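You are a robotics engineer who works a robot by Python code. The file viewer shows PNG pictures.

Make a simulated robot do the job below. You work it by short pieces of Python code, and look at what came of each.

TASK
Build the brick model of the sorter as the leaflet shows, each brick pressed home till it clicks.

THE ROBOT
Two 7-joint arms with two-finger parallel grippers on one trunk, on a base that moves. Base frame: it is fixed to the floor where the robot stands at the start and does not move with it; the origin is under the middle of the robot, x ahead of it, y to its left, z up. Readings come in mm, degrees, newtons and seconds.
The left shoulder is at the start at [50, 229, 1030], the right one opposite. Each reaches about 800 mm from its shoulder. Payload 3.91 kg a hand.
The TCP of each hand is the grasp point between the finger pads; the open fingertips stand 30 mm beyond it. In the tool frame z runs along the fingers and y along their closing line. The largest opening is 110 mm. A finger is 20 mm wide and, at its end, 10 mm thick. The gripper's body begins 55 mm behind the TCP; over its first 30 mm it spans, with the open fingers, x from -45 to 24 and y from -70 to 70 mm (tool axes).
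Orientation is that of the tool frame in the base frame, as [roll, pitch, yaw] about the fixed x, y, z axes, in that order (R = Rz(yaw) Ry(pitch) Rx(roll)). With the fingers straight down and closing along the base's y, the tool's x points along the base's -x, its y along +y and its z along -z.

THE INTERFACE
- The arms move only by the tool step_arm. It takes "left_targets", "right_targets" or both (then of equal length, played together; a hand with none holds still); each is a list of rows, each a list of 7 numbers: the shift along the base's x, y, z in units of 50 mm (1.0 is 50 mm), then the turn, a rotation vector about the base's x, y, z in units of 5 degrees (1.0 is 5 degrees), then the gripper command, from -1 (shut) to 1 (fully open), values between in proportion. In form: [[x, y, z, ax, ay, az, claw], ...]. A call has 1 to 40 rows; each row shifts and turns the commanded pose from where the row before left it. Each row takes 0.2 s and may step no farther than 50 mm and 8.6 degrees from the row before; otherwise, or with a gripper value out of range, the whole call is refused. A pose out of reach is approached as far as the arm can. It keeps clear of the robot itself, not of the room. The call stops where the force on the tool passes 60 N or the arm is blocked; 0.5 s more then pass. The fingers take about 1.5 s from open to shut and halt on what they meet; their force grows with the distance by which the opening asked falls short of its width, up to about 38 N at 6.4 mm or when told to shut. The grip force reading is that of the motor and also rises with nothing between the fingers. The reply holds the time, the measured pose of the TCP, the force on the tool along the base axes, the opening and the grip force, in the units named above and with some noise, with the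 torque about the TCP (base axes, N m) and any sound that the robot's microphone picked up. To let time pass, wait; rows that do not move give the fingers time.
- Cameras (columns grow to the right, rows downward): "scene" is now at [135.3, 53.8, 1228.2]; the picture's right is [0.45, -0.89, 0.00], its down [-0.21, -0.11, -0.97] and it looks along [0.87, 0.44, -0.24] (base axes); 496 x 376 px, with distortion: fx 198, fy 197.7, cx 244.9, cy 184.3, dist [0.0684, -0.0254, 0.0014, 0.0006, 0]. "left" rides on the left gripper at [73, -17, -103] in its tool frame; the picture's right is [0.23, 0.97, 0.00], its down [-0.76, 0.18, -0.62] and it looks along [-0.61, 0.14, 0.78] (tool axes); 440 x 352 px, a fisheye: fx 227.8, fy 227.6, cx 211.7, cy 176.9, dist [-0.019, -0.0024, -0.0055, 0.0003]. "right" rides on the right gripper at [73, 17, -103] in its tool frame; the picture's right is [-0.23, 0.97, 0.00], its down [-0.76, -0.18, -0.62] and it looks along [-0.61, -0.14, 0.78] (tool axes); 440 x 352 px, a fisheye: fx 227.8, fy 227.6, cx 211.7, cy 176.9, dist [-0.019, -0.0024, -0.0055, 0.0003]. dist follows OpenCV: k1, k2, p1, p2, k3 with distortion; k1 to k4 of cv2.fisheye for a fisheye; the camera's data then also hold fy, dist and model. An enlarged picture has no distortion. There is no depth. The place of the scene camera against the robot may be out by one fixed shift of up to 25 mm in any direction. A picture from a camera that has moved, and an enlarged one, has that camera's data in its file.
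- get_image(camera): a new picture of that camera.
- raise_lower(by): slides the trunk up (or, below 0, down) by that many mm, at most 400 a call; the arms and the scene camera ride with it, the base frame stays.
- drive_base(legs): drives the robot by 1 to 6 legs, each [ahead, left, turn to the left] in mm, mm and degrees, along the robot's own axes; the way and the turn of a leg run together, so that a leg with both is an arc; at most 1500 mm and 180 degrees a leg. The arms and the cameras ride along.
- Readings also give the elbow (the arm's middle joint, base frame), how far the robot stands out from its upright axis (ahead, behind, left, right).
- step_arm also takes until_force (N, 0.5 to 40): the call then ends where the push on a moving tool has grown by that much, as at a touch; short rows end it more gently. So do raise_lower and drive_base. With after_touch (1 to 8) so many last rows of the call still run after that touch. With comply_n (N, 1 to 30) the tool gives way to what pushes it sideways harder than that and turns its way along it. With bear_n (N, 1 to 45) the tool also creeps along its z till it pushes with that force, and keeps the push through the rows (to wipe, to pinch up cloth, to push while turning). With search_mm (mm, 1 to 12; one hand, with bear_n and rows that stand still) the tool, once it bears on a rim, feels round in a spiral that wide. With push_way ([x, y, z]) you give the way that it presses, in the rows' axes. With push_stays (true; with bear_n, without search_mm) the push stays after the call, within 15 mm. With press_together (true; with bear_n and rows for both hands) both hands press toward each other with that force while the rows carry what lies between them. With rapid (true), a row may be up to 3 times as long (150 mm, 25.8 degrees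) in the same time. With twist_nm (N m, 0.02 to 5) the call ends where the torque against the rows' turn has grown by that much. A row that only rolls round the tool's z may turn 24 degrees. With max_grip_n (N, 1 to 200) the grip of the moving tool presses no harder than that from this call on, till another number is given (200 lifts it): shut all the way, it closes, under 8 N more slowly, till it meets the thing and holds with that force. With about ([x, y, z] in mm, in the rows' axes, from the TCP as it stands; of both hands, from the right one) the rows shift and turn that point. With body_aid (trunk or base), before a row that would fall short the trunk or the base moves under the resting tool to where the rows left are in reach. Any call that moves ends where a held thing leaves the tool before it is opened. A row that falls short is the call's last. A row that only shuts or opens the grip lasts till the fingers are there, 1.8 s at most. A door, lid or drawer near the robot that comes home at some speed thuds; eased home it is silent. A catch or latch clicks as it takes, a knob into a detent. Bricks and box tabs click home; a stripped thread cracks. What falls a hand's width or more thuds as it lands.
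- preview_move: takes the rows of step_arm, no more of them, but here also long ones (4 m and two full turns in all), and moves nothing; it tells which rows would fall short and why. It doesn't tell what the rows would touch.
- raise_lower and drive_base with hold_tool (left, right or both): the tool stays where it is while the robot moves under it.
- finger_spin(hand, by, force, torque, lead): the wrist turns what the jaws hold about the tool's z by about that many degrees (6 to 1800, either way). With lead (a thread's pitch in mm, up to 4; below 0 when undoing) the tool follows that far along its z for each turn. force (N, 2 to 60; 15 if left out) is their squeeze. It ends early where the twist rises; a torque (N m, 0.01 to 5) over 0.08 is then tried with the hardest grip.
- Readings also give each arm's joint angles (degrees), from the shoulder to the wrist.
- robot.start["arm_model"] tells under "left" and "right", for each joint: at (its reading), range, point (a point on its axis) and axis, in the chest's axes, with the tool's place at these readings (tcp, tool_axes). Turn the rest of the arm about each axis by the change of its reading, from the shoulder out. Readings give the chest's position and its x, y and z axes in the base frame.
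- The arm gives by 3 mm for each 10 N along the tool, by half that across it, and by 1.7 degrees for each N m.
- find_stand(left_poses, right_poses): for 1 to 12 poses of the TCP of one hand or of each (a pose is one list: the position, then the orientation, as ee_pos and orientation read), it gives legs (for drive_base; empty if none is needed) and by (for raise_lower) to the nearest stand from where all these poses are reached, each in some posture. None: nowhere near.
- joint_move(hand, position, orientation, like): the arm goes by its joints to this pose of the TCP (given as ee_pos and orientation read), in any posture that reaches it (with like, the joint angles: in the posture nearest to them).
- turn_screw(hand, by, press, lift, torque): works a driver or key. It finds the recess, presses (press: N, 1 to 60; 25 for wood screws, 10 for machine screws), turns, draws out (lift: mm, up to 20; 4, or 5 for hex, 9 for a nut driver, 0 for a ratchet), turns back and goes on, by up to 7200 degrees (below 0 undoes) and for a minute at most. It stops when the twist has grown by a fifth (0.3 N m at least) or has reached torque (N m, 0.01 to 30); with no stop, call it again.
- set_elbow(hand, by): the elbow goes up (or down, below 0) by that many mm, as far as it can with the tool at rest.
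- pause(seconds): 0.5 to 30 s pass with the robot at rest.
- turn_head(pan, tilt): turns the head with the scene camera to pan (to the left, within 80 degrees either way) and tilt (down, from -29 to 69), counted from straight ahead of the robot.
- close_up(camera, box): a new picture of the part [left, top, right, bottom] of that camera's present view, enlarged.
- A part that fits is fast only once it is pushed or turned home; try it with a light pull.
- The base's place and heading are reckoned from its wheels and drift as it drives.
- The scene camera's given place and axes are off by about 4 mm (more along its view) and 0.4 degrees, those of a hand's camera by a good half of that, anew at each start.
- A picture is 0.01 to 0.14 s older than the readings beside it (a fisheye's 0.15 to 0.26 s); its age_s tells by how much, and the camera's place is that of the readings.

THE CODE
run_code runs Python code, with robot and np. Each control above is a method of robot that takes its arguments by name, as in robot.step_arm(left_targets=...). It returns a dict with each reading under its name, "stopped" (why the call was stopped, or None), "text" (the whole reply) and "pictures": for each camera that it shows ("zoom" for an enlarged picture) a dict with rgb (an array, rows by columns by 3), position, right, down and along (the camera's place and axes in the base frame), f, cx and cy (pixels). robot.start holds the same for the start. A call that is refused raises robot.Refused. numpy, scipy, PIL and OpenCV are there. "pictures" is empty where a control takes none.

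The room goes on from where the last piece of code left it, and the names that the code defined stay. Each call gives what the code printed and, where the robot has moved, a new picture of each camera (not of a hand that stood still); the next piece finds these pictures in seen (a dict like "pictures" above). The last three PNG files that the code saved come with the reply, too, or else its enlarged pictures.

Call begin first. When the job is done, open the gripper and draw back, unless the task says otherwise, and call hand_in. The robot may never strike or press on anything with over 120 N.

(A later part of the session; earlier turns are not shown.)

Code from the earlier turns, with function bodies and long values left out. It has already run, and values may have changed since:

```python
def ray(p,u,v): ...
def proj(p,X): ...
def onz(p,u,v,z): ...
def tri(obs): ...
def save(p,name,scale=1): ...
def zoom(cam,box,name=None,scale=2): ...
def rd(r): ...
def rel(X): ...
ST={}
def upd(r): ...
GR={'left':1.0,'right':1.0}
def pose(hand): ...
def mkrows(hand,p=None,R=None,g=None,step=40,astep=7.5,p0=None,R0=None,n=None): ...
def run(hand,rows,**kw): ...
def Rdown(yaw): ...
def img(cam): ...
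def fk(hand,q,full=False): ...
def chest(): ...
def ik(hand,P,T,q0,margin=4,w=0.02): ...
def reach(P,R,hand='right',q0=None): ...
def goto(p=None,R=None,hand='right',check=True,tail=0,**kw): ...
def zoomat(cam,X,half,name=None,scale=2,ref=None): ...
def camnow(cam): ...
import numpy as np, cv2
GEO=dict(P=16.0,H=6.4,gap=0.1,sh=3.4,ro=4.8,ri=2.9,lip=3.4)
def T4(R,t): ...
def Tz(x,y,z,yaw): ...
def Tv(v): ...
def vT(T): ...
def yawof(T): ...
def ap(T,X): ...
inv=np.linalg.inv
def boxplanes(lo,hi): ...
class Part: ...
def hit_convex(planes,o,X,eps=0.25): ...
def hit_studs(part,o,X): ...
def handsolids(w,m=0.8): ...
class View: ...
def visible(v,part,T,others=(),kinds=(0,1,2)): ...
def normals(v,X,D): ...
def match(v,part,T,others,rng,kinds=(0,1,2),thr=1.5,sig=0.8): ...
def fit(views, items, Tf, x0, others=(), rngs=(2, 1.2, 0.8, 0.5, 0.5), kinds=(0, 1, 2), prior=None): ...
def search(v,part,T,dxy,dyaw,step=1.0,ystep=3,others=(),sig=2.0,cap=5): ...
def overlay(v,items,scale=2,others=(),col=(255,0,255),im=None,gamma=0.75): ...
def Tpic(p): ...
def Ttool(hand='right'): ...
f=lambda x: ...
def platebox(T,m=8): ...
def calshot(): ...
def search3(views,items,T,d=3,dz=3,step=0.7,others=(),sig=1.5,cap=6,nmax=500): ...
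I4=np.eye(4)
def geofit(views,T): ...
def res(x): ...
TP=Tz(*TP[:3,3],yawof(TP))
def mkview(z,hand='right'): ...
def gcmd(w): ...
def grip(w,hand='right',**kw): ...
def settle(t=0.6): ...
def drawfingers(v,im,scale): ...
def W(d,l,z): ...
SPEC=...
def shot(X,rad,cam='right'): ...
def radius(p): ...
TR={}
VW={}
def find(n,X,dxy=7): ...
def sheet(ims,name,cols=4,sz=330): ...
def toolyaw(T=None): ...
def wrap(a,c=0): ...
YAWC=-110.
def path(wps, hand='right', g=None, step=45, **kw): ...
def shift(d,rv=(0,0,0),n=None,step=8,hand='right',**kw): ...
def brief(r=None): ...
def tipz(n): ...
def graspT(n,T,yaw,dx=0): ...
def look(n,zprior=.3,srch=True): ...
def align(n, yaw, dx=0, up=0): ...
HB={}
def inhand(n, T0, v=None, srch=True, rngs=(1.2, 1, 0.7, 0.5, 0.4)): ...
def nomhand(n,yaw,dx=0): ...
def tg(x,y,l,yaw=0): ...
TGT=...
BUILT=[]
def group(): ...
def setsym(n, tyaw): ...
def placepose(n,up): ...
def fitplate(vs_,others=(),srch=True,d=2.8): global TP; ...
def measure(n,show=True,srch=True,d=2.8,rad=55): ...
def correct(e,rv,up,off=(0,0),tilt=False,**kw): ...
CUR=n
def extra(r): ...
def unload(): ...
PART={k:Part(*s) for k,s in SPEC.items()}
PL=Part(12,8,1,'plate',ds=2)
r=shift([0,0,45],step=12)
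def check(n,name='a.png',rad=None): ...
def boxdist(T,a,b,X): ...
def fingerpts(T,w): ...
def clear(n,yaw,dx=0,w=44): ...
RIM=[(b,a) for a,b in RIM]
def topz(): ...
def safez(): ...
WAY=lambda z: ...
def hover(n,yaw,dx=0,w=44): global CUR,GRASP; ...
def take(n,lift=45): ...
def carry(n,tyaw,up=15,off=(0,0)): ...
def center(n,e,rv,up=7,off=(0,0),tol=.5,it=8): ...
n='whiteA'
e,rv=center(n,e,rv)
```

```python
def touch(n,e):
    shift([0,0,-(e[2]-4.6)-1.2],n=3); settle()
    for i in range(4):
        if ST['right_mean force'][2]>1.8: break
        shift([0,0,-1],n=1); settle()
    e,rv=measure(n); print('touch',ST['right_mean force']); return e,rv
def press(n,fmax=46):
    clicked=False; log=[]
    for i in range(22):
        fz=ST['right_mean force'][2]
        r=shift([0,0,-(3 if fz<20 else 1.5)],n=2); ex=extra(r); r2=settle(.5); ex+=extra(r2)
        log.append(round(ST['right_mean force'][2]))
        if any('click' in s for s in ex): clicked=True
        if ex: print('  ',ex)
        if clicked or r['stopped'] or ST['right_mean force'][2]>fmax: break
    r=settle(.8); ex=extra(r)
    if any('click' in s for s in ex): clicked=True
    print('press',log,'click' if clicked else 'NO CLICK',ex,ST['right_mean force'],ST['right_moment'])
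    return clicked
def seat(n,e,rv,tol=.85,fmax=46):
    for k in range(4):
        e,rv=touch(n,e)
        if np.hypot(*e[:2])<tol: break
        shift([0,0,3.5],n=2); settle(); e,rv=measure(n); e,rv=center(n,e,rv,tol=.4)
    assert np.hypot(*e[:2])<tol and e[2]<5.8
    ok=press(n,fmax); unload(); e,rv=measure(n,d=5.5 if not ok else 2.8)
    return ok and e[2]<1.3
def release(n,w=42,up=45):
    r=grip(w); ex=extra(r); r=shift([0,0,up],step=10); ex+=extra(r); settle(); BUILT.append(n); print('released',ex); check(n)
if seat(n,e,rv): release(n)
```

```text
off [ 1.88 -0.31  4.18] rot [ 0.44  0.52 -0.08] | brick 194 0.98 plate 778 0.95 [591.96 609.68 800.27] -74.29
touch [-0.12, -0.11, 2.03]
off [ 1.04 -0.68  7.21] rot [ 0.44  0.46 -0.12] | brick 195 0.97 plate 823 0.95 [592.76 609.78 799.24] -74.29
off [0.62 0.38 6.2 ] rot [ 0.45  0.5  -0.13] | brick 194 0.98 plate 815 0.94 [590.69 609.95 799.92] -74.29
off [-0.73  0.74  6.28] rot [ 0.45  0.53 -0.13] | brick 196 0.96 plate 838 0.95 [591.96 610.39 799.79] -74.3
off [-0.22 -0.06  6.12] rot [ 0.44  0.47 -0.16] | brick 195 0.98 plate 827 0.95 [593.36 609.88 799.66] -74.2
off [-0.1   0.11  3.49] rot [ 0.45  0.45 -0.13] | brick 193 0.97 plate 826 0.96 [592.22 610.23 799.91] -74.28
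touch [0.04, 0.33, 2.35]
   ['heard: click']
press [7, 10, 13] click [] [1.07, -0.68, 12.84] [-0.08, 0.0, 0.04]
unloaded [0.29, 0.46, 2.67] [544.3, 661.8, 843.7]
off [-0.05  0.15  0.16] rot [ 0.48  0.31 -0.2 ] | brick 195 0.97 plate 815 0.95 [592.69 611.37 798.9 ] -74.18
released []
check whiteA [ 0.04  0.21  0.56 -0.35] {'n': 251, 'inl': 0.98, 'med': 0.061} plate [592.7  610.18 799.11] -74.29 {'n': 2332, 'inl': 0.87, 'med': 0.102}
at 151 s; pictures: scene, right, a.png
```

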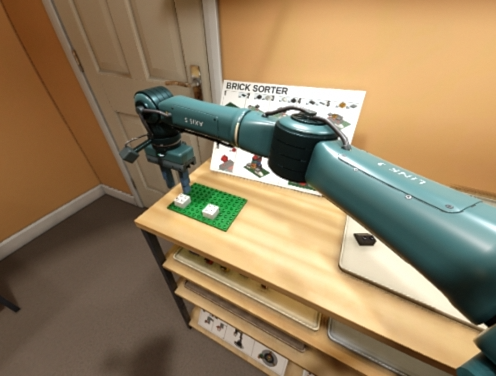

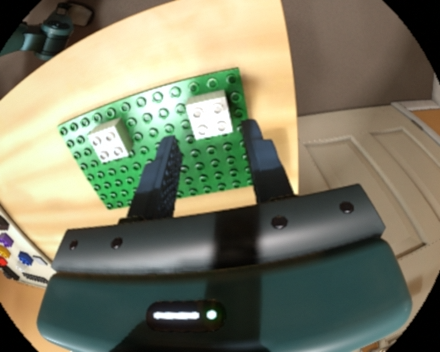

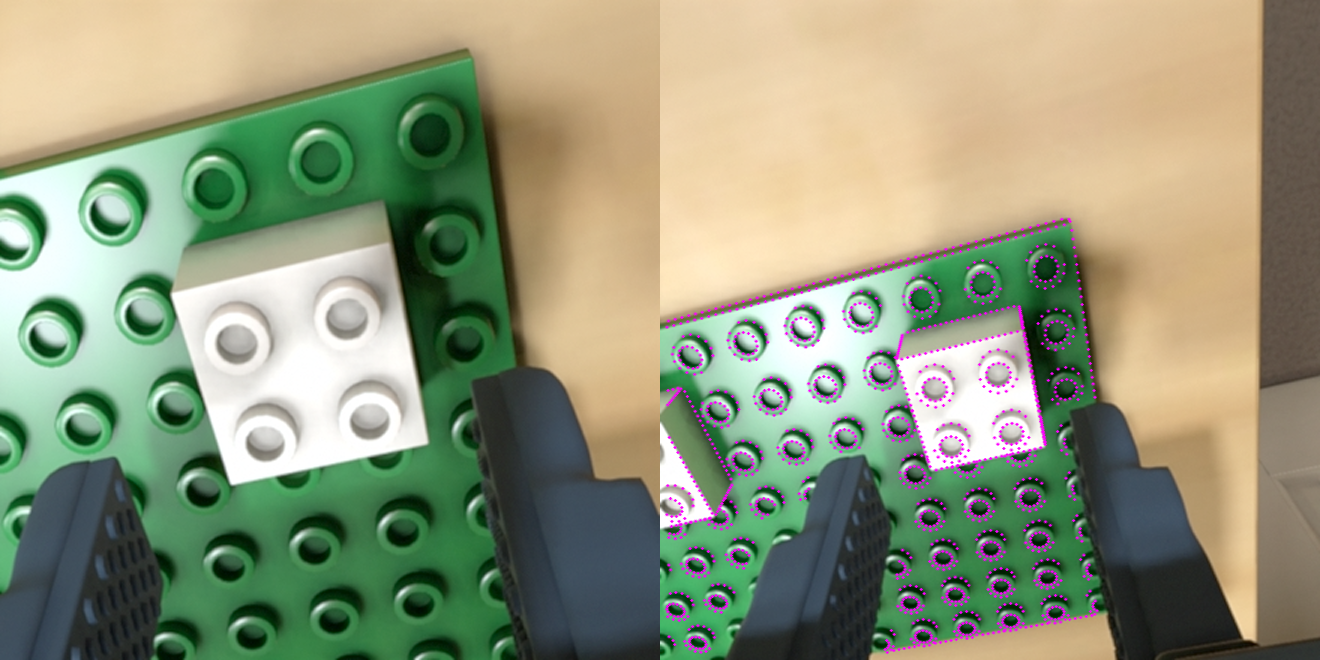

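```python
SSH=np.zeros(3)
def sshot(X,rad):
    ref=img('scene'); d=np.linalg.norm(np.array(X)-ref['position']); ref=dict(ref); ref['position']=ref['position']+SSH
    z=zoomat('scene',X,max(31.4,ref['f']*rad/d),ref=ref); T=Tpic(z); T[:3,3]+=SSH; return View(z,T,Ttool(),ST['right_gripper_width'])
path([([590,560,930],15.6)]); settle()
SSH=np.array([4.,8,-26]); v=sshot(TP[:3,3],130)
s,T=search3([v],group(),TP,9,9,step=1.2); x,info=fit([v],group(),lambda x:T@Tz(*x),np.zeros(4),rngs=(1.2,.8,.6)); T=T@Tz(*x); print(vT(T),info); SSH=SSH+TP[:3,3]-T[:3,3]; print(SSH)
def drawbox(v,im,T,lo,hi,scale,col=(255,255,0)):
    C=np.array([[x,y,z] for x in(lo[0],hi[0]) for y in(lo[1],hi[1]) for z in(lo[2],hi[2])],float); uv=(v.pr(ap(T,C))+.5)*scale-.5
    for i in range(8):
        for b in(1,2,4):
            if not i&b: cv2.line(im,tuple(uv[i].round().astype(int)),tuple(uv[i|b].round().astype(int)),col,1,cv2.LINE_AA)
    return im
ims=[]
for yw in (-35,-125):
    path([([590,560,930],yw)]); settle(); v=sshot(ap(Ttool(),np.array([0,0,-85.])),135)
    im=overlay(v,[],2); drawbox(v,im,v.Ttool,[-45,-70,-85],[24,70,-55],2); drawbox(v,im,v.Ttool,[58,2,-118],[88,32,-88],2,(0,255,255)); ims.append(im)
save(ims[0],'a.png'); save(ims[1],'b.png')
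```

```text
[596.96 608.54 800.27   0.     0.   -74.58] {'n': 2917, 'inl': 0.5, 'med': 0.249}
[ -0.25   9.64 -27.16]
at 158 s; pictures: scene, right, a.png, b.png
```

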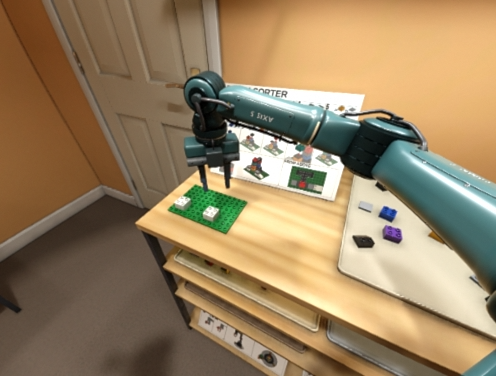

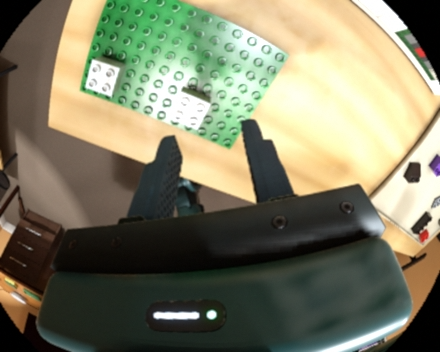

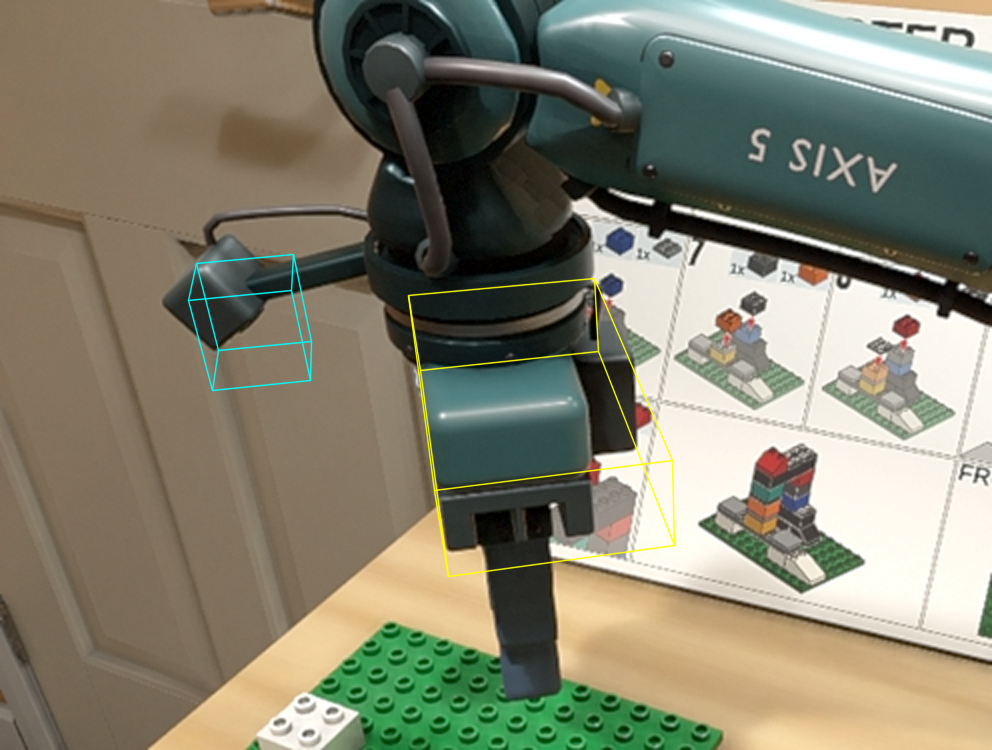

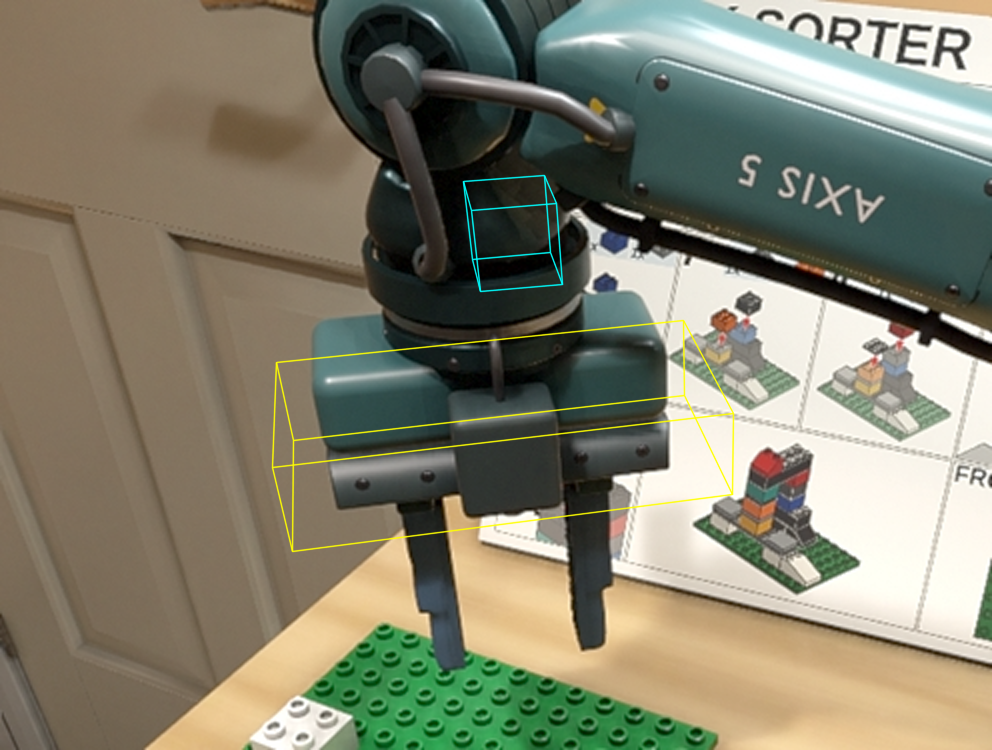

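```python
def press(n,fmax=46,fhome=22):
    clicked=False; log=[]
    for i in range(26):
        fz=ST['right_mean force'][2]
        r=shift([0,0,-(3 if fz<20 else 1.5)],n=2); ex=extra(r); r2=settle(.5); ex+=extra(r2)
        log.append(round(ST['right_mean force'][2]))
        if any('click' in s for s in ex): clicked=True
        if ex: log.append(ex)
        if (clicked and ST['right_mean force'][2]>fhome) or r['stopped'] or ST['right_mean force'][2]>fmax: break
    r=settle(.8); ex=extra(r)
    if any('click' in s for s in ex): clicked=True
    print('press',log,'click' if clicked else 'NO CLICK',ex,ST['right_mean force'],ST['right_moment'])
    return clicked
n='black22'; hover(n,-33); take(n); e,rv=carry(n,15.6); e,rv=center(n,e,rv,up=6,tol=.4)
```

```text
(-33, np.float64(26.0), 'plate28', np.float64(27.3), 'ik', np.float64(0.0), array([  48., -105.]))
look black22 [1019.89  258.63  802.1 ] -33.0 {'n': 256, 'inl': 0.89, 'med': 0.057}
hover err [-2.68  1.13 -1.3 ] [-0.11  0.55 -0.23]
look black22 [1020.17  258.6   803.13] -33.1 {'n': 245, 'inl': 0.92, 'med': 0.076}
  down err [ 1.49 -1.56 -1.18] [-0.16 -0.17 -0.28] [0.03, 0.1, -0.06]
look black22 [1020.82  258.41  803.83] -33.1 {'n': 246, 'inl': 0.95, 'med': 0.08}
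  down err [ 0.93 -0.77  0.84] [0.24 0.29 0.19] [0.49, -0.21, -0.27]
look black22 [1019.33  258.8   803.26] -33.0 {'n': 250, 'inl': 0.94, 'med': 0.064}
  down err [-0.21  0.48 -0.56] [-0.08 -0.22  0.24] [0.33, 0.02, 0.24]
  grip 30.5 37.7 [-0.19, -0.08, -0.4] []
  lifted 30.5 [0.01, -0.49, -0.08] []
  in hand [-0.02 -0.06 38.06] [ 0.31 -0.06 -0.5  -0.21  0.51 -0.29] {'n': 179, 'inl': 0.9, 'med': 0.063}
off [-0.29  2.49 13.78] rot [0.08 0.04 0.33] | brick 187 0.96 plate 1175 0.94 [591.88 611.33 798.54] -74.23
off [-0.25 -0.19  5.95] rot [0.07 0.09 0.37] | brick 192 0.95 plate 1080 0.95 [592.31 610.38 798.88] -74.22
at 178 s; pictures: scene, right, b.png, a.png
```

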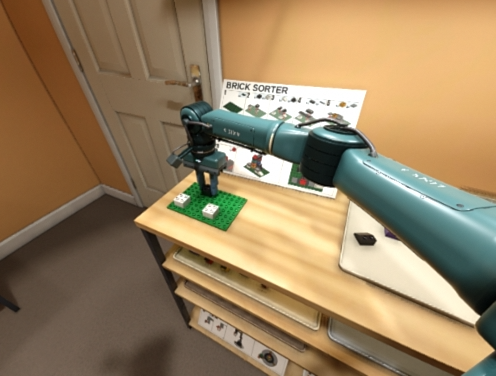

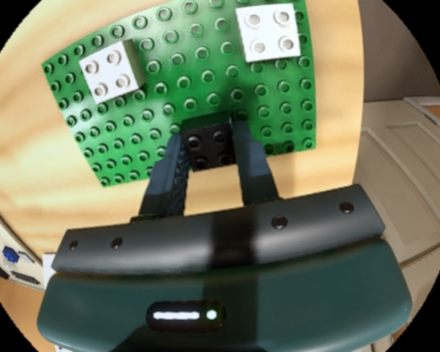

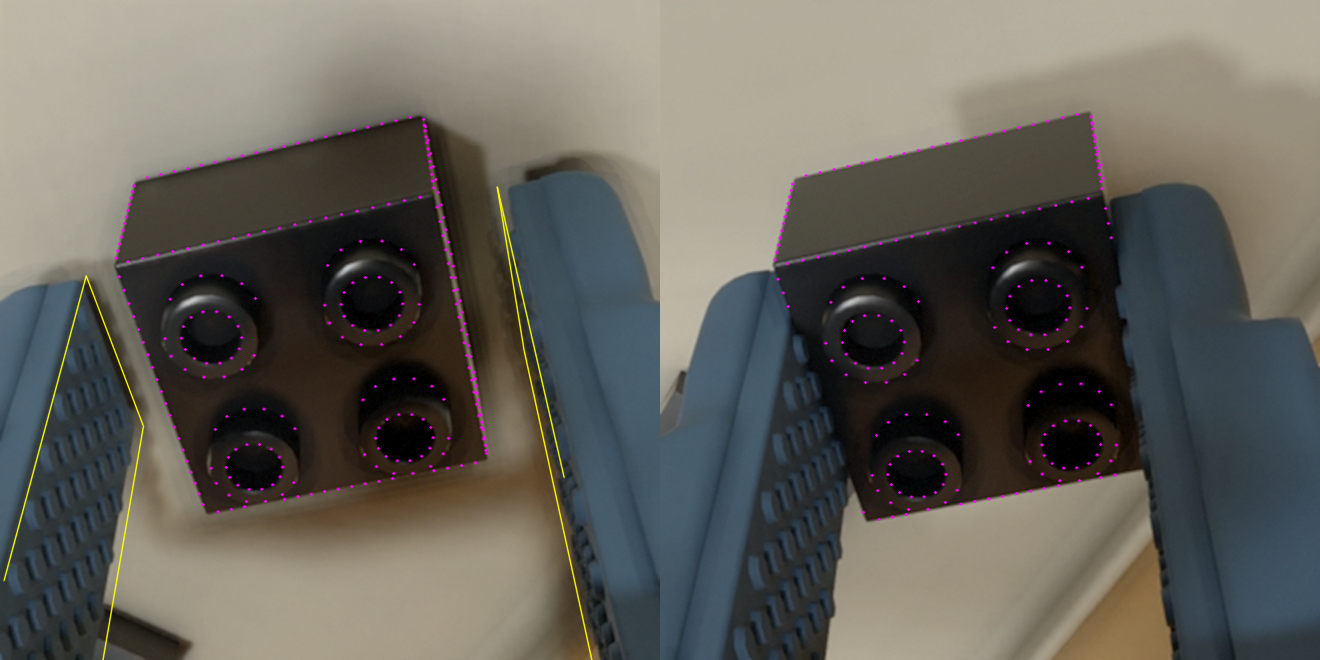

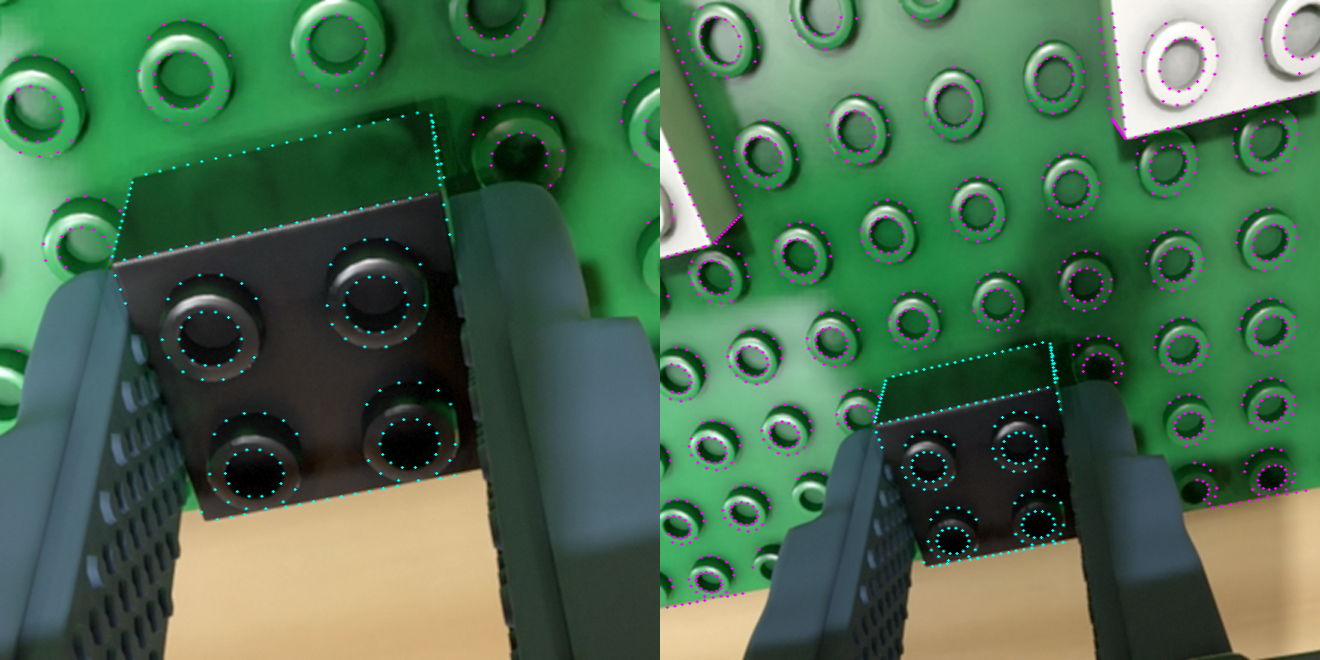

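```python
def seat(n,e,rv,tol=.5,fmax=46):
    for k in range(5):
        e,rv=touch(n,e)
        good=np.hypot(*e[:2])<tol or (e[2]<3.8 and np.hypot(*e[:2])<.9)
        if good: break
        shift([0,0,3],n=2); settle(); e,rv=measure(n); e,rv=center(n,e,rv,up=6,tol=.4)
    assert good and e[2]<5.6
    ok=press(n,fmax); unload(); e,rv=measure(n,d=5.5 if not ok else 2.8)
    return ok and e[2]<1.3
if seat(n,e,rv): release(n)
```

```text
off [ 1.05 -0.86  3.92] rot [0.21 0.22 0.24] | brick 193 0.96 plate 1106 0.95 [591.9  611.14 799.67] -74.62
touch [-0.06, -0.29, 2.14]
off [ 1.11 -0.93  5.8 ] rot [ 0.08  0.16 -0.16] | brick 191 0.96 plate 1103 0.94 [591.23 610.07 799.46] -74.23
off [-0.73  0.46  5.9 ] rot [ 0.11  0.2  -0.15] | brick 189 0.96 plate 1141 0.95 [592.24 609.27 799.17] -74.24
off [-0.14  0.18  5.96] rot [ 0.09  0.21 -0.18] | brick 190 0.97 plate 1150 0.95 [591.9  609.64 800.12] -74.17
off [-0.11  0.43  2.75] rot [ 0.24  0.27 -0.02] | brick 191 0.97 plate 1134 0.95 [592.4  610.65 799.63] -74.27
touch [0.94, -0.22, 4.22]
press [7, 9, 11, ['heard: click'], 18, 23] click [] [1.94, 1.79, 22.03] [-0.28, 0.09, 0.03]
unloaded [0.41, -0.55, 2.59] [618.6, 633.3, 843.4]
off [-0.14  0.47 -0.38] rot [0.27 0.21 0.04] | brick 195 0.97 plate 1120 0.95 [591.69 608.95 800.05] -74.4
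released []
check black22 [ 0.23  0.09 -0.2  -0.37] {'n': 247, 'inl': 0.91, 'med': 0.093} plate [591.59 610.75 798.91] -74.3 {'n': 2813, 'inl': 0.85, 'med': 0.105}
at 199 s; pictures: scene, right, a.png
```

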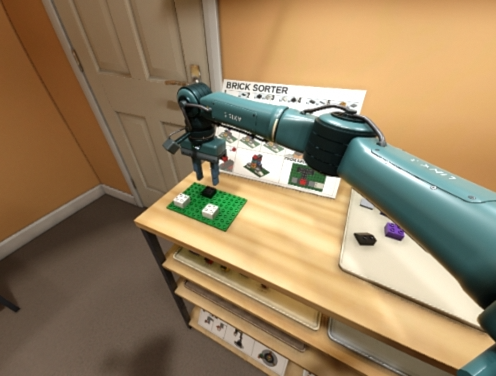

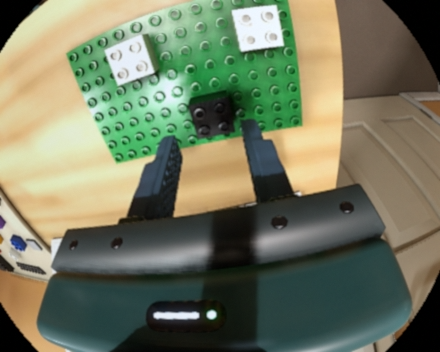

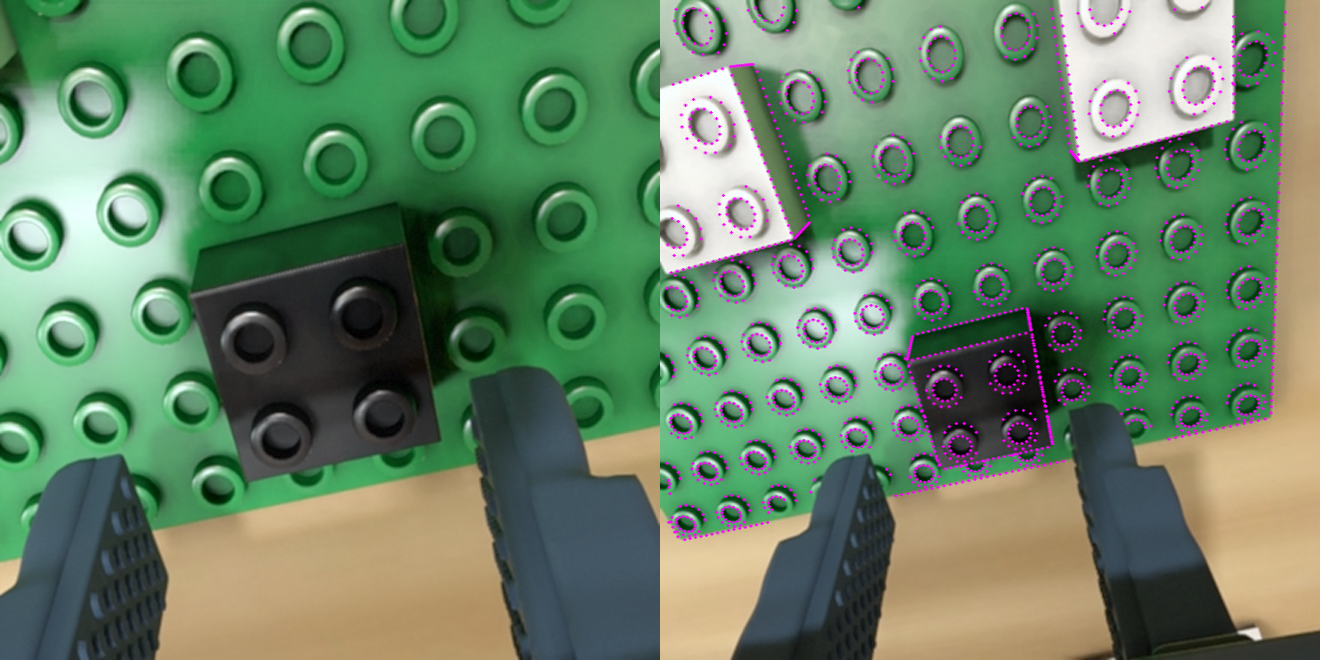

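```python
n='wslope'; hover(n,-44,dx=-2)
v=VW[n]
for lip in (3.4,4.2,5,5.7,6.4):
    GEO['lip']=lip; p=Part(*SPEC[n]); x,info=fit([v],[(p,I4)],lambda x:TR[n]@Tz(*x),np.zeros(4),rngs=(1.2,1,.7,.5)); print(lip,x,info)
save(overlay(v,[],2.2),'a.png')
```

```text
(-44, np.float64(21.8), 'plate28', np.float64(103.8), 'ik', np.float64(0.0), array([ 79., -91.]))
look wslope [974.25 128.67 803.81] -44.0 {'n': 200, 'inl': 0.95, 'med': 0.033}
hover err [ 1.4   2.33 -1.97] [-0.1  -0.01 -0.08]
3.4 [-0.02  0.    0.05 -0.  ] {'n': 204, 'inl': 0.94, 'med': 0.034}
4.2 [-0.04 -0.    0.11 -0.02] {'n': 207, 'inl': 0.92, 'med': 0.036}
5 [-0.08 -0.    0.21 -0.05] {'n': 212, 'inl': 0.92, 'med': 0.038}
5.7 [-0.09 -0.    0.25 -0.07] {'n': 214, 'inl': 0.93, 'med': 0.04}
6.4 [-0.13  0.01  0.42 -0.08] {'n': 234, 'inl': 0.87, 'med': 0.044}
at 203 s; pictures: scene, right, b.png, a.png
```

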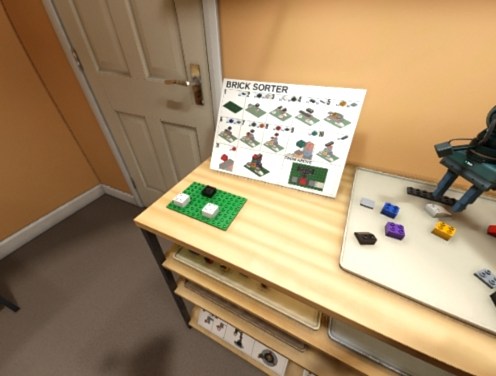

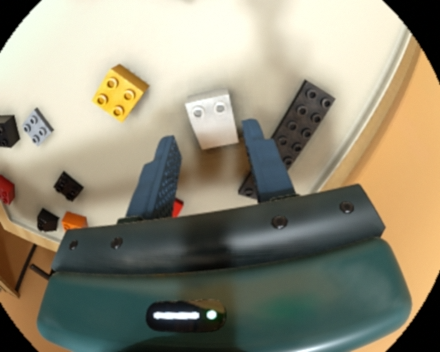

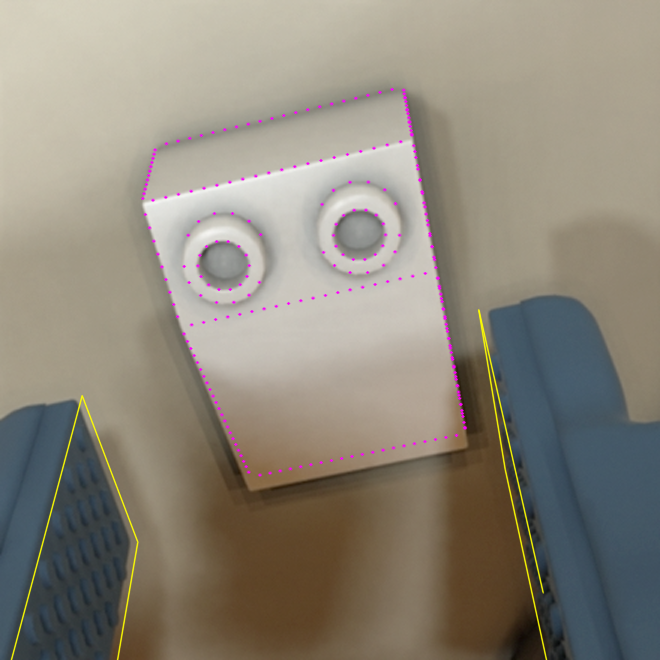

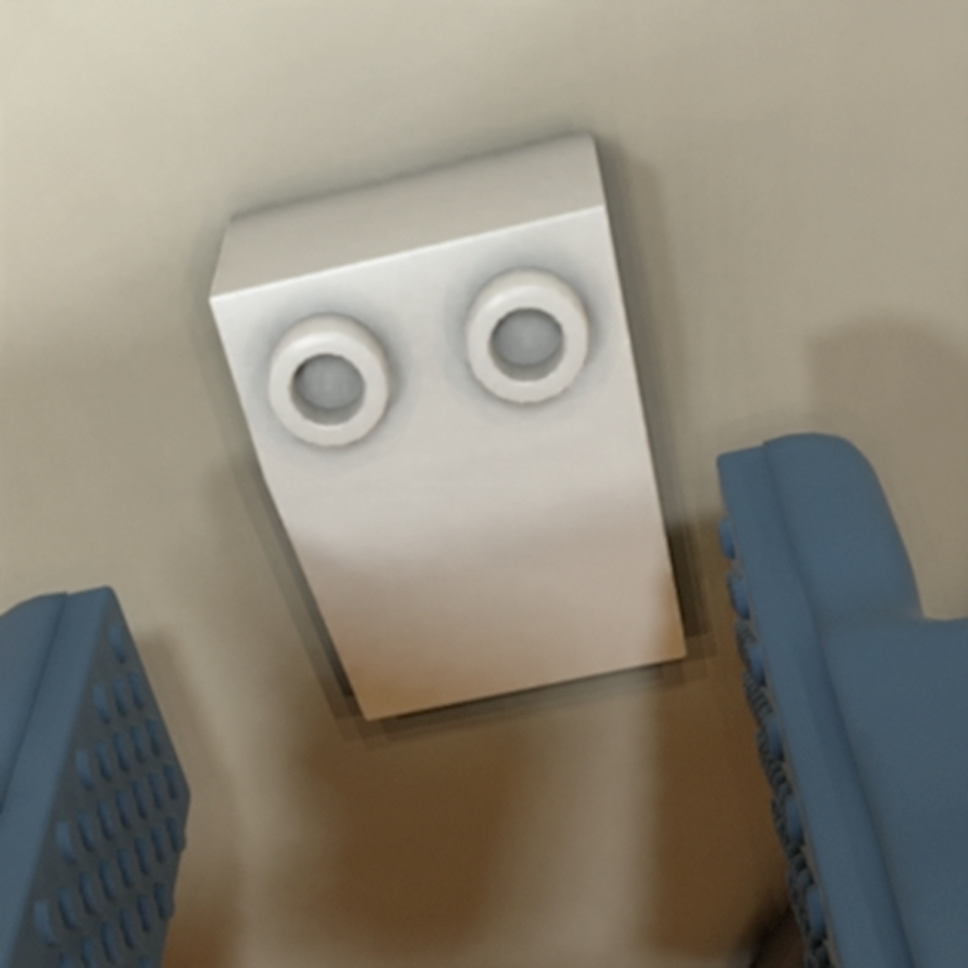

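```python
for lip in (6,6.4,6.8,7.2,7.6,8):
    GEO['lip']=lip; p=Part(*SPEC[n]); idx,uv,nn,w,sc=match(v,p,TR[n],(),1.2); r=((v.pr(ap(TR[n],p.X[idx]))-uv)*nn).sum(1)/sc
    m=(np.abs(p.X[idx,0]-p.a)<.01)&(np.abs(p.X[idx,2]-lip)<.01); print(lip,m.sum(),np.median(r[m]) if m.any() else None)
```

```text
6 20 -0.696608528004363
6.4 20 -0.487637374579144
6.8 20 -0.2773599325485222
7.2 20 -0.07204594403757969
7.6 20 0.13821294257753275
8 20 0.34699134905789863
at 203 s; pictures: none, as the robot has not moved
```

```python
GEO['lip']=7.3; PART={k:Part(*s) for k,s in SPEC.items()}
take(n); e,rv=carry(n,-74.3,up=28,off=(2.5,0))
correct(e,rv,7,(2.0,0),until_force=5); settle(); e,rv=measure(n); print(ST['right_mean force'])
e,rv=center(n,e,rv,up=6,off=(.1,0),tol=.4); print(ST['right_mean force'])
```

```text
look wslope [973.93 130.04 804.24] -44.1 {'n': 241, 'inl': 0.97, 'med': 0.061}
  down err [ 1.37 -0.98 -3.52] [-0.14  0.15 -0.22] [-0.05, 0.42, 0.1]
look wslope [973.43 128.32 803.91] -44.0 {'n': 228, 'inl': 0.97, 'med': 0.053}
  down err [-1.37 -0.52 -0.27] [-0.08  0.09 -0.14] [0.0, 0.15, 0.27]
look wslope [974.75 128.78 803.49] -44.0 {'n': 244, 'inl': 0.96, 'med': 0.053}
  down err [0.19 0.73 0.75] [ 0.21 -0.28  0.36] [-0.25, -0.34, -0.38]
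  grip 30.4 38.0 [-0.01, -0.03, -0.05] []
  lifted 30.4 [0.11, -0.29, -0.01] []
  in hand [-1.71  0.29 36.7 ] [ 0.05  0.28 -0.45  0.23 -0.32 -0.57] {'n': 166, 'inl': 0.98, 'med': 0.042}
off [ 0.88  1.61 27.11] rot [ 1.14 -0.04  0.39] | brick 163 0.93 plate 1110 0.89 [592.78 610.07 799.14] -74.45
off [ 0.99 -0.08  8.12] rot [ 0.81  0.48 -0.31] | brick 141 0.94 plate 1050 0.92 [592.35 609.64 799.22] -74.28
[0.24, 0.29, -0.15]
off [ 0.41 -0.78  5.48] rot [0.91 0.36 0.37] | brick 136 0.88 plate 1049 0.91 [592.44 610.37 799.59] -74.41
off [-0.32  0.03  6.15] rot [ 0.7   0.7  -0.21] | brick 143 0.9 plate 1067 0.93 [591.56 609.38 800.13] -74.26
off [0.91 0.45 5.7 ] rot [ 0.71  0.49 -0.19] | brick 142 0.89 plate 1047 0.92 [593.18 609.66 799.28] -74.28
off [-0.16  0.11  6.01] rot [ 0.73  0.59 -0.2 ] | brick 141 0.94 plate 1059 0.91 [591.57 609.37 799.84] -74.35
[-0.15, 0.24, 0.04]
at 222 s; pictures: scene, right, b.png, a.png
```

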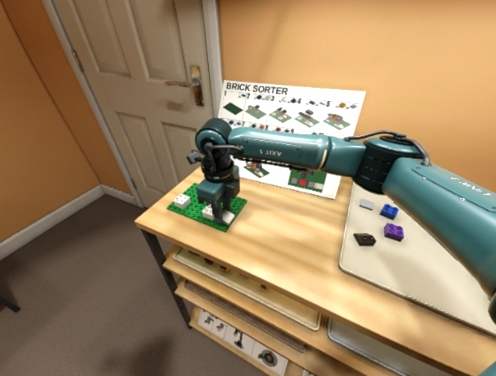

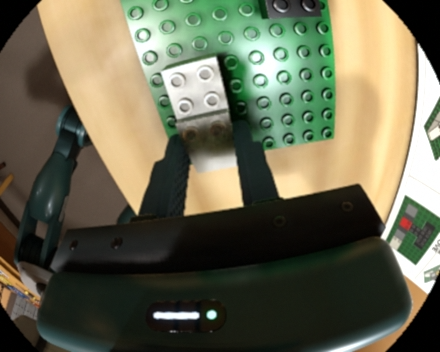

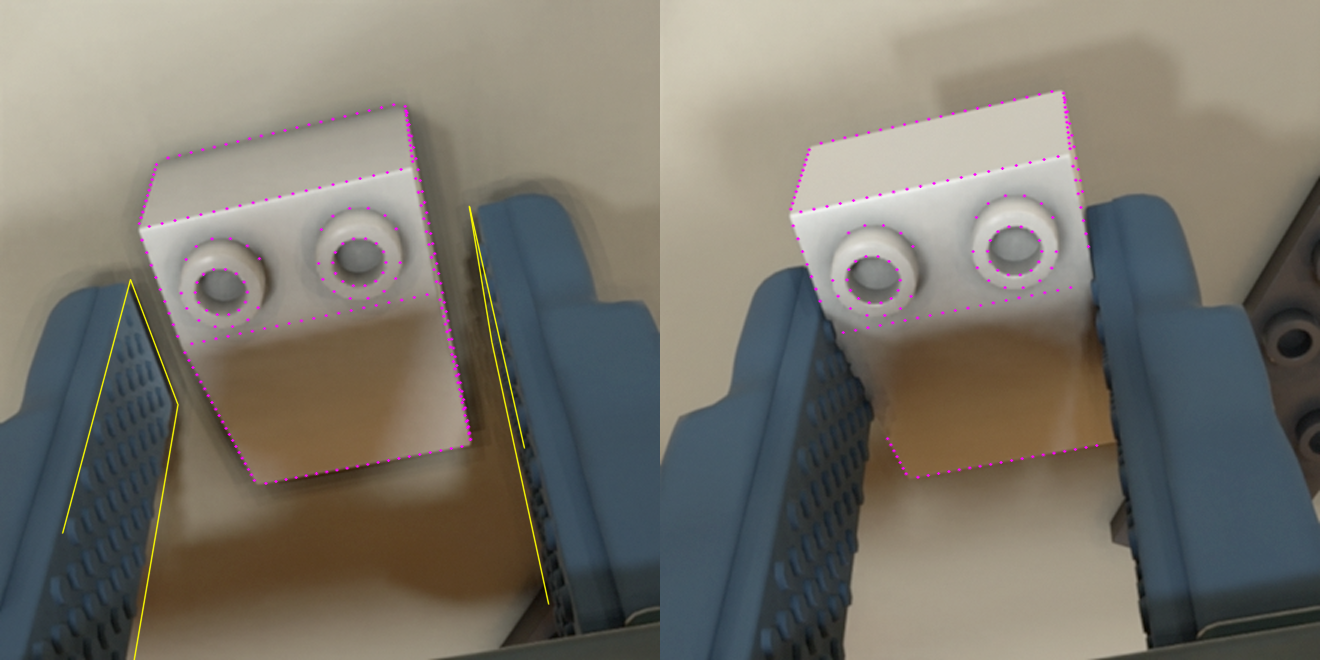

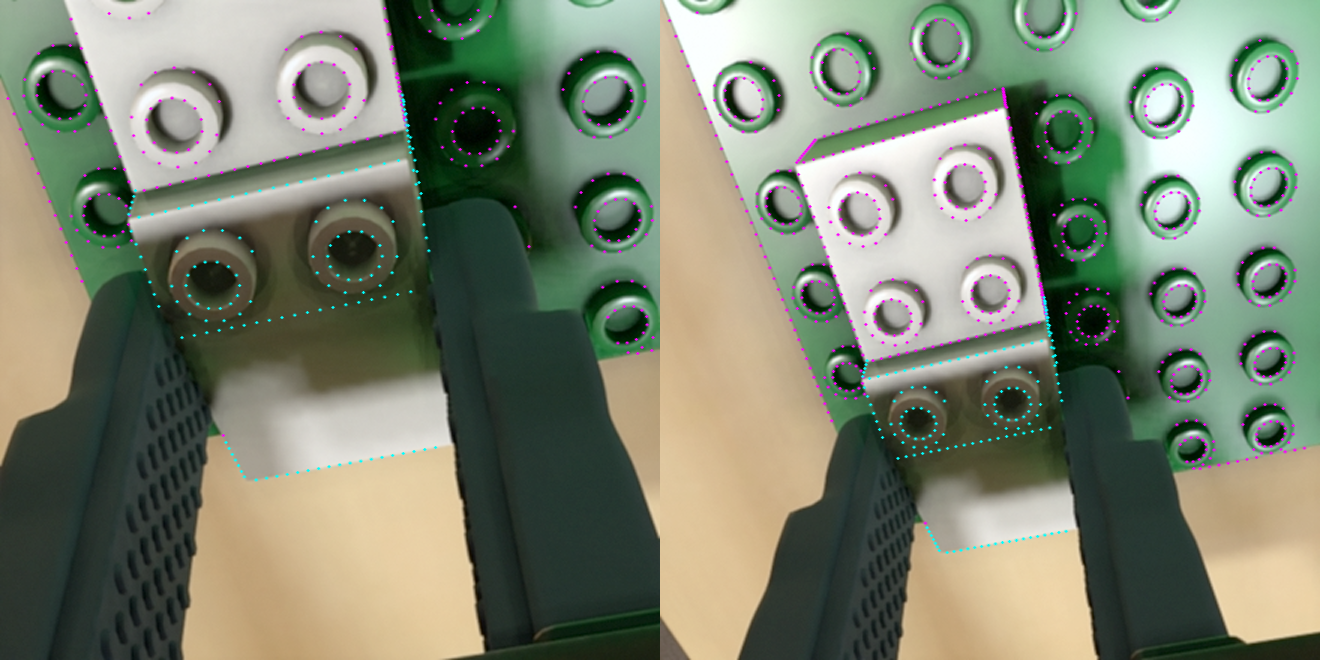

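```python
def inhand(n,T0,v=None,srch=True,rngs=(1.0,.8,.6,.5,.4)):
    p=PART[n]; v=v or shot(ap(Ttool()@T0,np.array([0,0,p.h/2])),radius(p)+2)
    T=v.Ttool@T0; oth=[(PART[k],TP@TGT[k]) for k in BUILT]
    if srch: s,T=search3([v],[(p,I4)],T,1.5,1.5,step=.5,others=oth)
    pri=lambda x:np.rad2deg((inv(v.Ttool)@T@Tv(x))[:2,2])*.5
    x,info=fit([v],[(p,I4)],lambda x:T@Tv(x),np.zeros(6),others=oth,rngs=rngs,prior=pri)
    return inv(v.Ttool)@T@Tv(x),v,info
e,rv=measure(n)
if seat(n,e,rv): release(n)
```

```text
off [-0.15  0.07  5.95] rot [ 0.64  0.61 -0.24] | brick 141 0.91 plate 1051 0.92 [591.57 609.38 799.85] -74.36
off [-0.57  0.18  3.94] rot [ 0.58  0.53 -0.1 ] | brick 133 0.92 plate 1055 0.93 [593.41 608.46 798.82] -74.41
touch [-0.01, 0.04, 3.74]
off [-0.56  0.19  4.08] rot [0.75 1.01 0.04] | brick 121 0.92 plate 1067 0.93 [592.46 608.97 799.57] -74.45
off [-0.53  0.22  4.3 ] rot [0.66 1.51 0.02] | brick 130 0.95 plate 1052 0.92 [592.93 608.26 800.51] -74.48
off [-0.53  0.55  9.43] rot [0.5  0.43 0.16] | brick 135 0.87 plate 1048 0.91 [590.87 607.19 799.18] -74.69
off [-0.57  0.61  6.49] rot [0.56 0.47 0.23] | brick 131 0.96 plate 1043 0.92 [592.56 607.58 798.99] -74.75
off [ 0.1  -0.48  6.02] rot [0.83 0.37 0.22] | brick 125 0.88 plate 1055 0.92 [591.5  608.76 798.72] -74.79
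off [0.74 0.2  6.51] rot [0.66 0.52 0.14] | brick 134 0.94 plate 1050 0.91 [592.43 607.97 799.76] -74.73
off [-0.07 -0.34  6.28] rot [0.53 0.51 0.19] | brick 128 0.94 plate 1059 0.92 [592.75 608.17 798.48] -74.77
off [-0.47  0.18  4.1 ] rot [0.82 0.44 0.22] | brick 120 0.86 plate 1069 0.92 [590.68 608.32 799.55] -74.89
touch [0.2, 0.89, 1.9]
off [-1.19  0.11  6.79] rot [ 0.69  0.67 -0.05] | brick 136 0.89 plate 1017 0.91 [592.35 608.23 799.11] -74.62
off [0.14 0.34 6.09] rot [0.62 0.45 0.02] | brick 125 0.94 plate 1077 0.91 [591.53 608.34 799.18] -74.58
off [-0.57  0.16  4.06] rot [ 0.61  0.57 -0.02] | brick 135 0.93 plate 1079 0.93 [591.71 605.99 799.89] -74.49
touch [-0.12, 1.23, 2.15]
off [-0.76  0.17  6.98] rot [0.53 0.55 0.05] | brick 129 0.95 plate 1016 0.93 [592.4  606.09 798.63] -74.62
off [0.42 0.49 5.47] rot [0.66 0.45 0.07] | brick 128 0.93 plate 1041 0.92 [591.78 605.73 798.93] -74.65
off [ 0.92 -0.36  5.4 ] rot [0.53 0.4  0.05] | brick 125 0.94 plate 1040 0.92 [591.05 607.12 799.98] -74.64
off [-0.67  0.21  5.88] rot [0.53 0.55 0.03] | brick 133 0.92 plate 1036 0.92 [590.96 606.86 799.86] -74.52
off [ 0.2  -0.86  5.11] rot [0.69 0.37 0.04] | brick 124 0.9 plate 1055 0.92 [592.05 606.1  799.78] -74.65
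off [-0.57  0.16  6.64] rot [0.51 0.55 0.07] | brick 134 0.93 plate 1054 0.92 [592.79 607.16 799.38] -74.6
off [0.38 0.58 6.56] rot [0.52 0.48 0.07] | brick 131 0.95 plate 1048 0.92 [592.07 608.01 800.64] -74.6
off [ 0.88 -0.27  6.47] rot [0.51 0.44 0.03] | brick 126 0.94 plate 1062 0.92 [591.53 608.15 798.74] -74.66
off [-0.53  0.21  6.59] rot [0.53 0.53 0.07] | brick 135 0.94 plate 1045 0.92 [592.19 607.51 798.01] -74.57
not centred
off [-0.65  0.19  4.12] rot [0.51 0.52 0.04] | brick 137 0.93 plate 1066 0.92 [592.43 606.76 798.79] -74.57
touch [0.23, -0.51, 2.62]
off [-0.52  0.16  4.06] rot [0.66 1.03 0.03] | brick 123 0.89 plate 1056 0.92 [590.53 607.4  799.9 ] -74.51
off [-0.57  0.15  7.91] rot [ 0.53  0.45 -0.12] | brick 136 0.95 plate 1056 0.91 [591.86 605.55 799.85] -74.5
off [ 0.77 -0.4   5.24] rot [ 0.52  0.45 -0.08] | brick 119 0.96 plate 1053 0.92 [591.98 605.73 798.51] -74.44
off [0.2  0.53 5.51] rot [ 0.54  0.47 -0.04] | brick 129 0.95 plate 1047 0.91 [592.35 606.53 800.48] -74.54
off [-0.17 -0.89  5.31] rot [ 0.52  0.45 -0.03] | brick 125 0.94 plate 1052 0.92 [592.33 606.39 798.87] -74.58
off [0.41 0.45 5.16] rot [0.67 0.32 0.07] | brick 120 0.91 plate 1051 0.92 [590.9  607.6  797.75] -74.44
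off [-0.81  0.1   6.58] rot [ 0.55  0.54 -0.1 ] | brick 137 0.91 plate 1030 0.93 [591.81 606.57 799.9 ] -74.39
off [0.26 0.46 6.3 ] rot [ 0.57  0.45 -0.09] | brick 122 0.95 plate 1065 0.91 [590.32 606.74 799.31] -74.56
off [ 0.04 -0.92  6.  ] rot [ 0.6   0.3  -0.01] | brick 120 0.93 plate 1071 0.92 [591.37 607.32 799.96] -74.41
not centred
off [ 0.13 -0.94  4.44] rot [ 0.6   0.44 -0.14] | brick 123 0.9 plate 1060 0.93 [592.8  606.37 799.69] -74.36
touch [-0.29, 0.04, 4.38]
off [ 0.02 -0.89  5.61] rot [ 0.5   0.44 -0.19] | brick 128 0.94 plate 1055 0.93 [591.57 605.85 799.03] -74.38
off [-0.79  0.09  6.16] rot [ 0.61  0.58 -0.2 ] | brick 131 0.93 plate 1026 0.91 [591.65 607.86 799.16] -74.5
off [0.4  0.36 5.59] rot [ 0.54  0.46 -0.21] | brick 132 0.95 plate 1074 0.92 [591.66 606.86 800.49] -74.4
off [-0.72  0.03  5.96] rot [ 0.51  0.6  -0.2 ] | brick 130 0.96 plate 1056 0.92 [592.99 606.63 798.53] -74.34
off [-0.7   0.03  5.88] rot [ 0.6   0.6  -0.21] | brick 135 0.96 plate 1063 0.93 [592.98 606.66 798.6 ] -74.34
off [0.33 0.42 5.66] rot [ 0.53  0.49 -0.16] | brick 128 0.94 plate 1051 0.91 [592.35 606.18 800.4 ] -74.36
off [ 0.12 -1.02  5.33] rot [ 0.64  0.34 -0.17] | brick 126 0.89 plate 1066 0.92 [591.46 605.1  799.9 ] -74.3
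off [0.39 0.39 5.58] rot [ 0.51  0.43 -0.17] | brick 129 0.95 plate 1052 0.91 [592.96 607.1  798.48] -74.41
off [-0.64  0.19  4.73] rot [ 0.58  0.5  -0.14] | brick 122 0.94 plate 1066 0.92 [592.3  605.92 800.  ] -74.34
not centred
Traceback (most recent call last):
  File "code59", line 10, in <module>
    if seat(n,e,rv): release(n)
       ~~~~^^^^^^^^
  File "code55", line 8, in seat
    assert good and e[2]<5.6
           ^^^^^^^^^^^^^^^^^
AssertionError
at 272 s; pictures: scene, right, a.png
```

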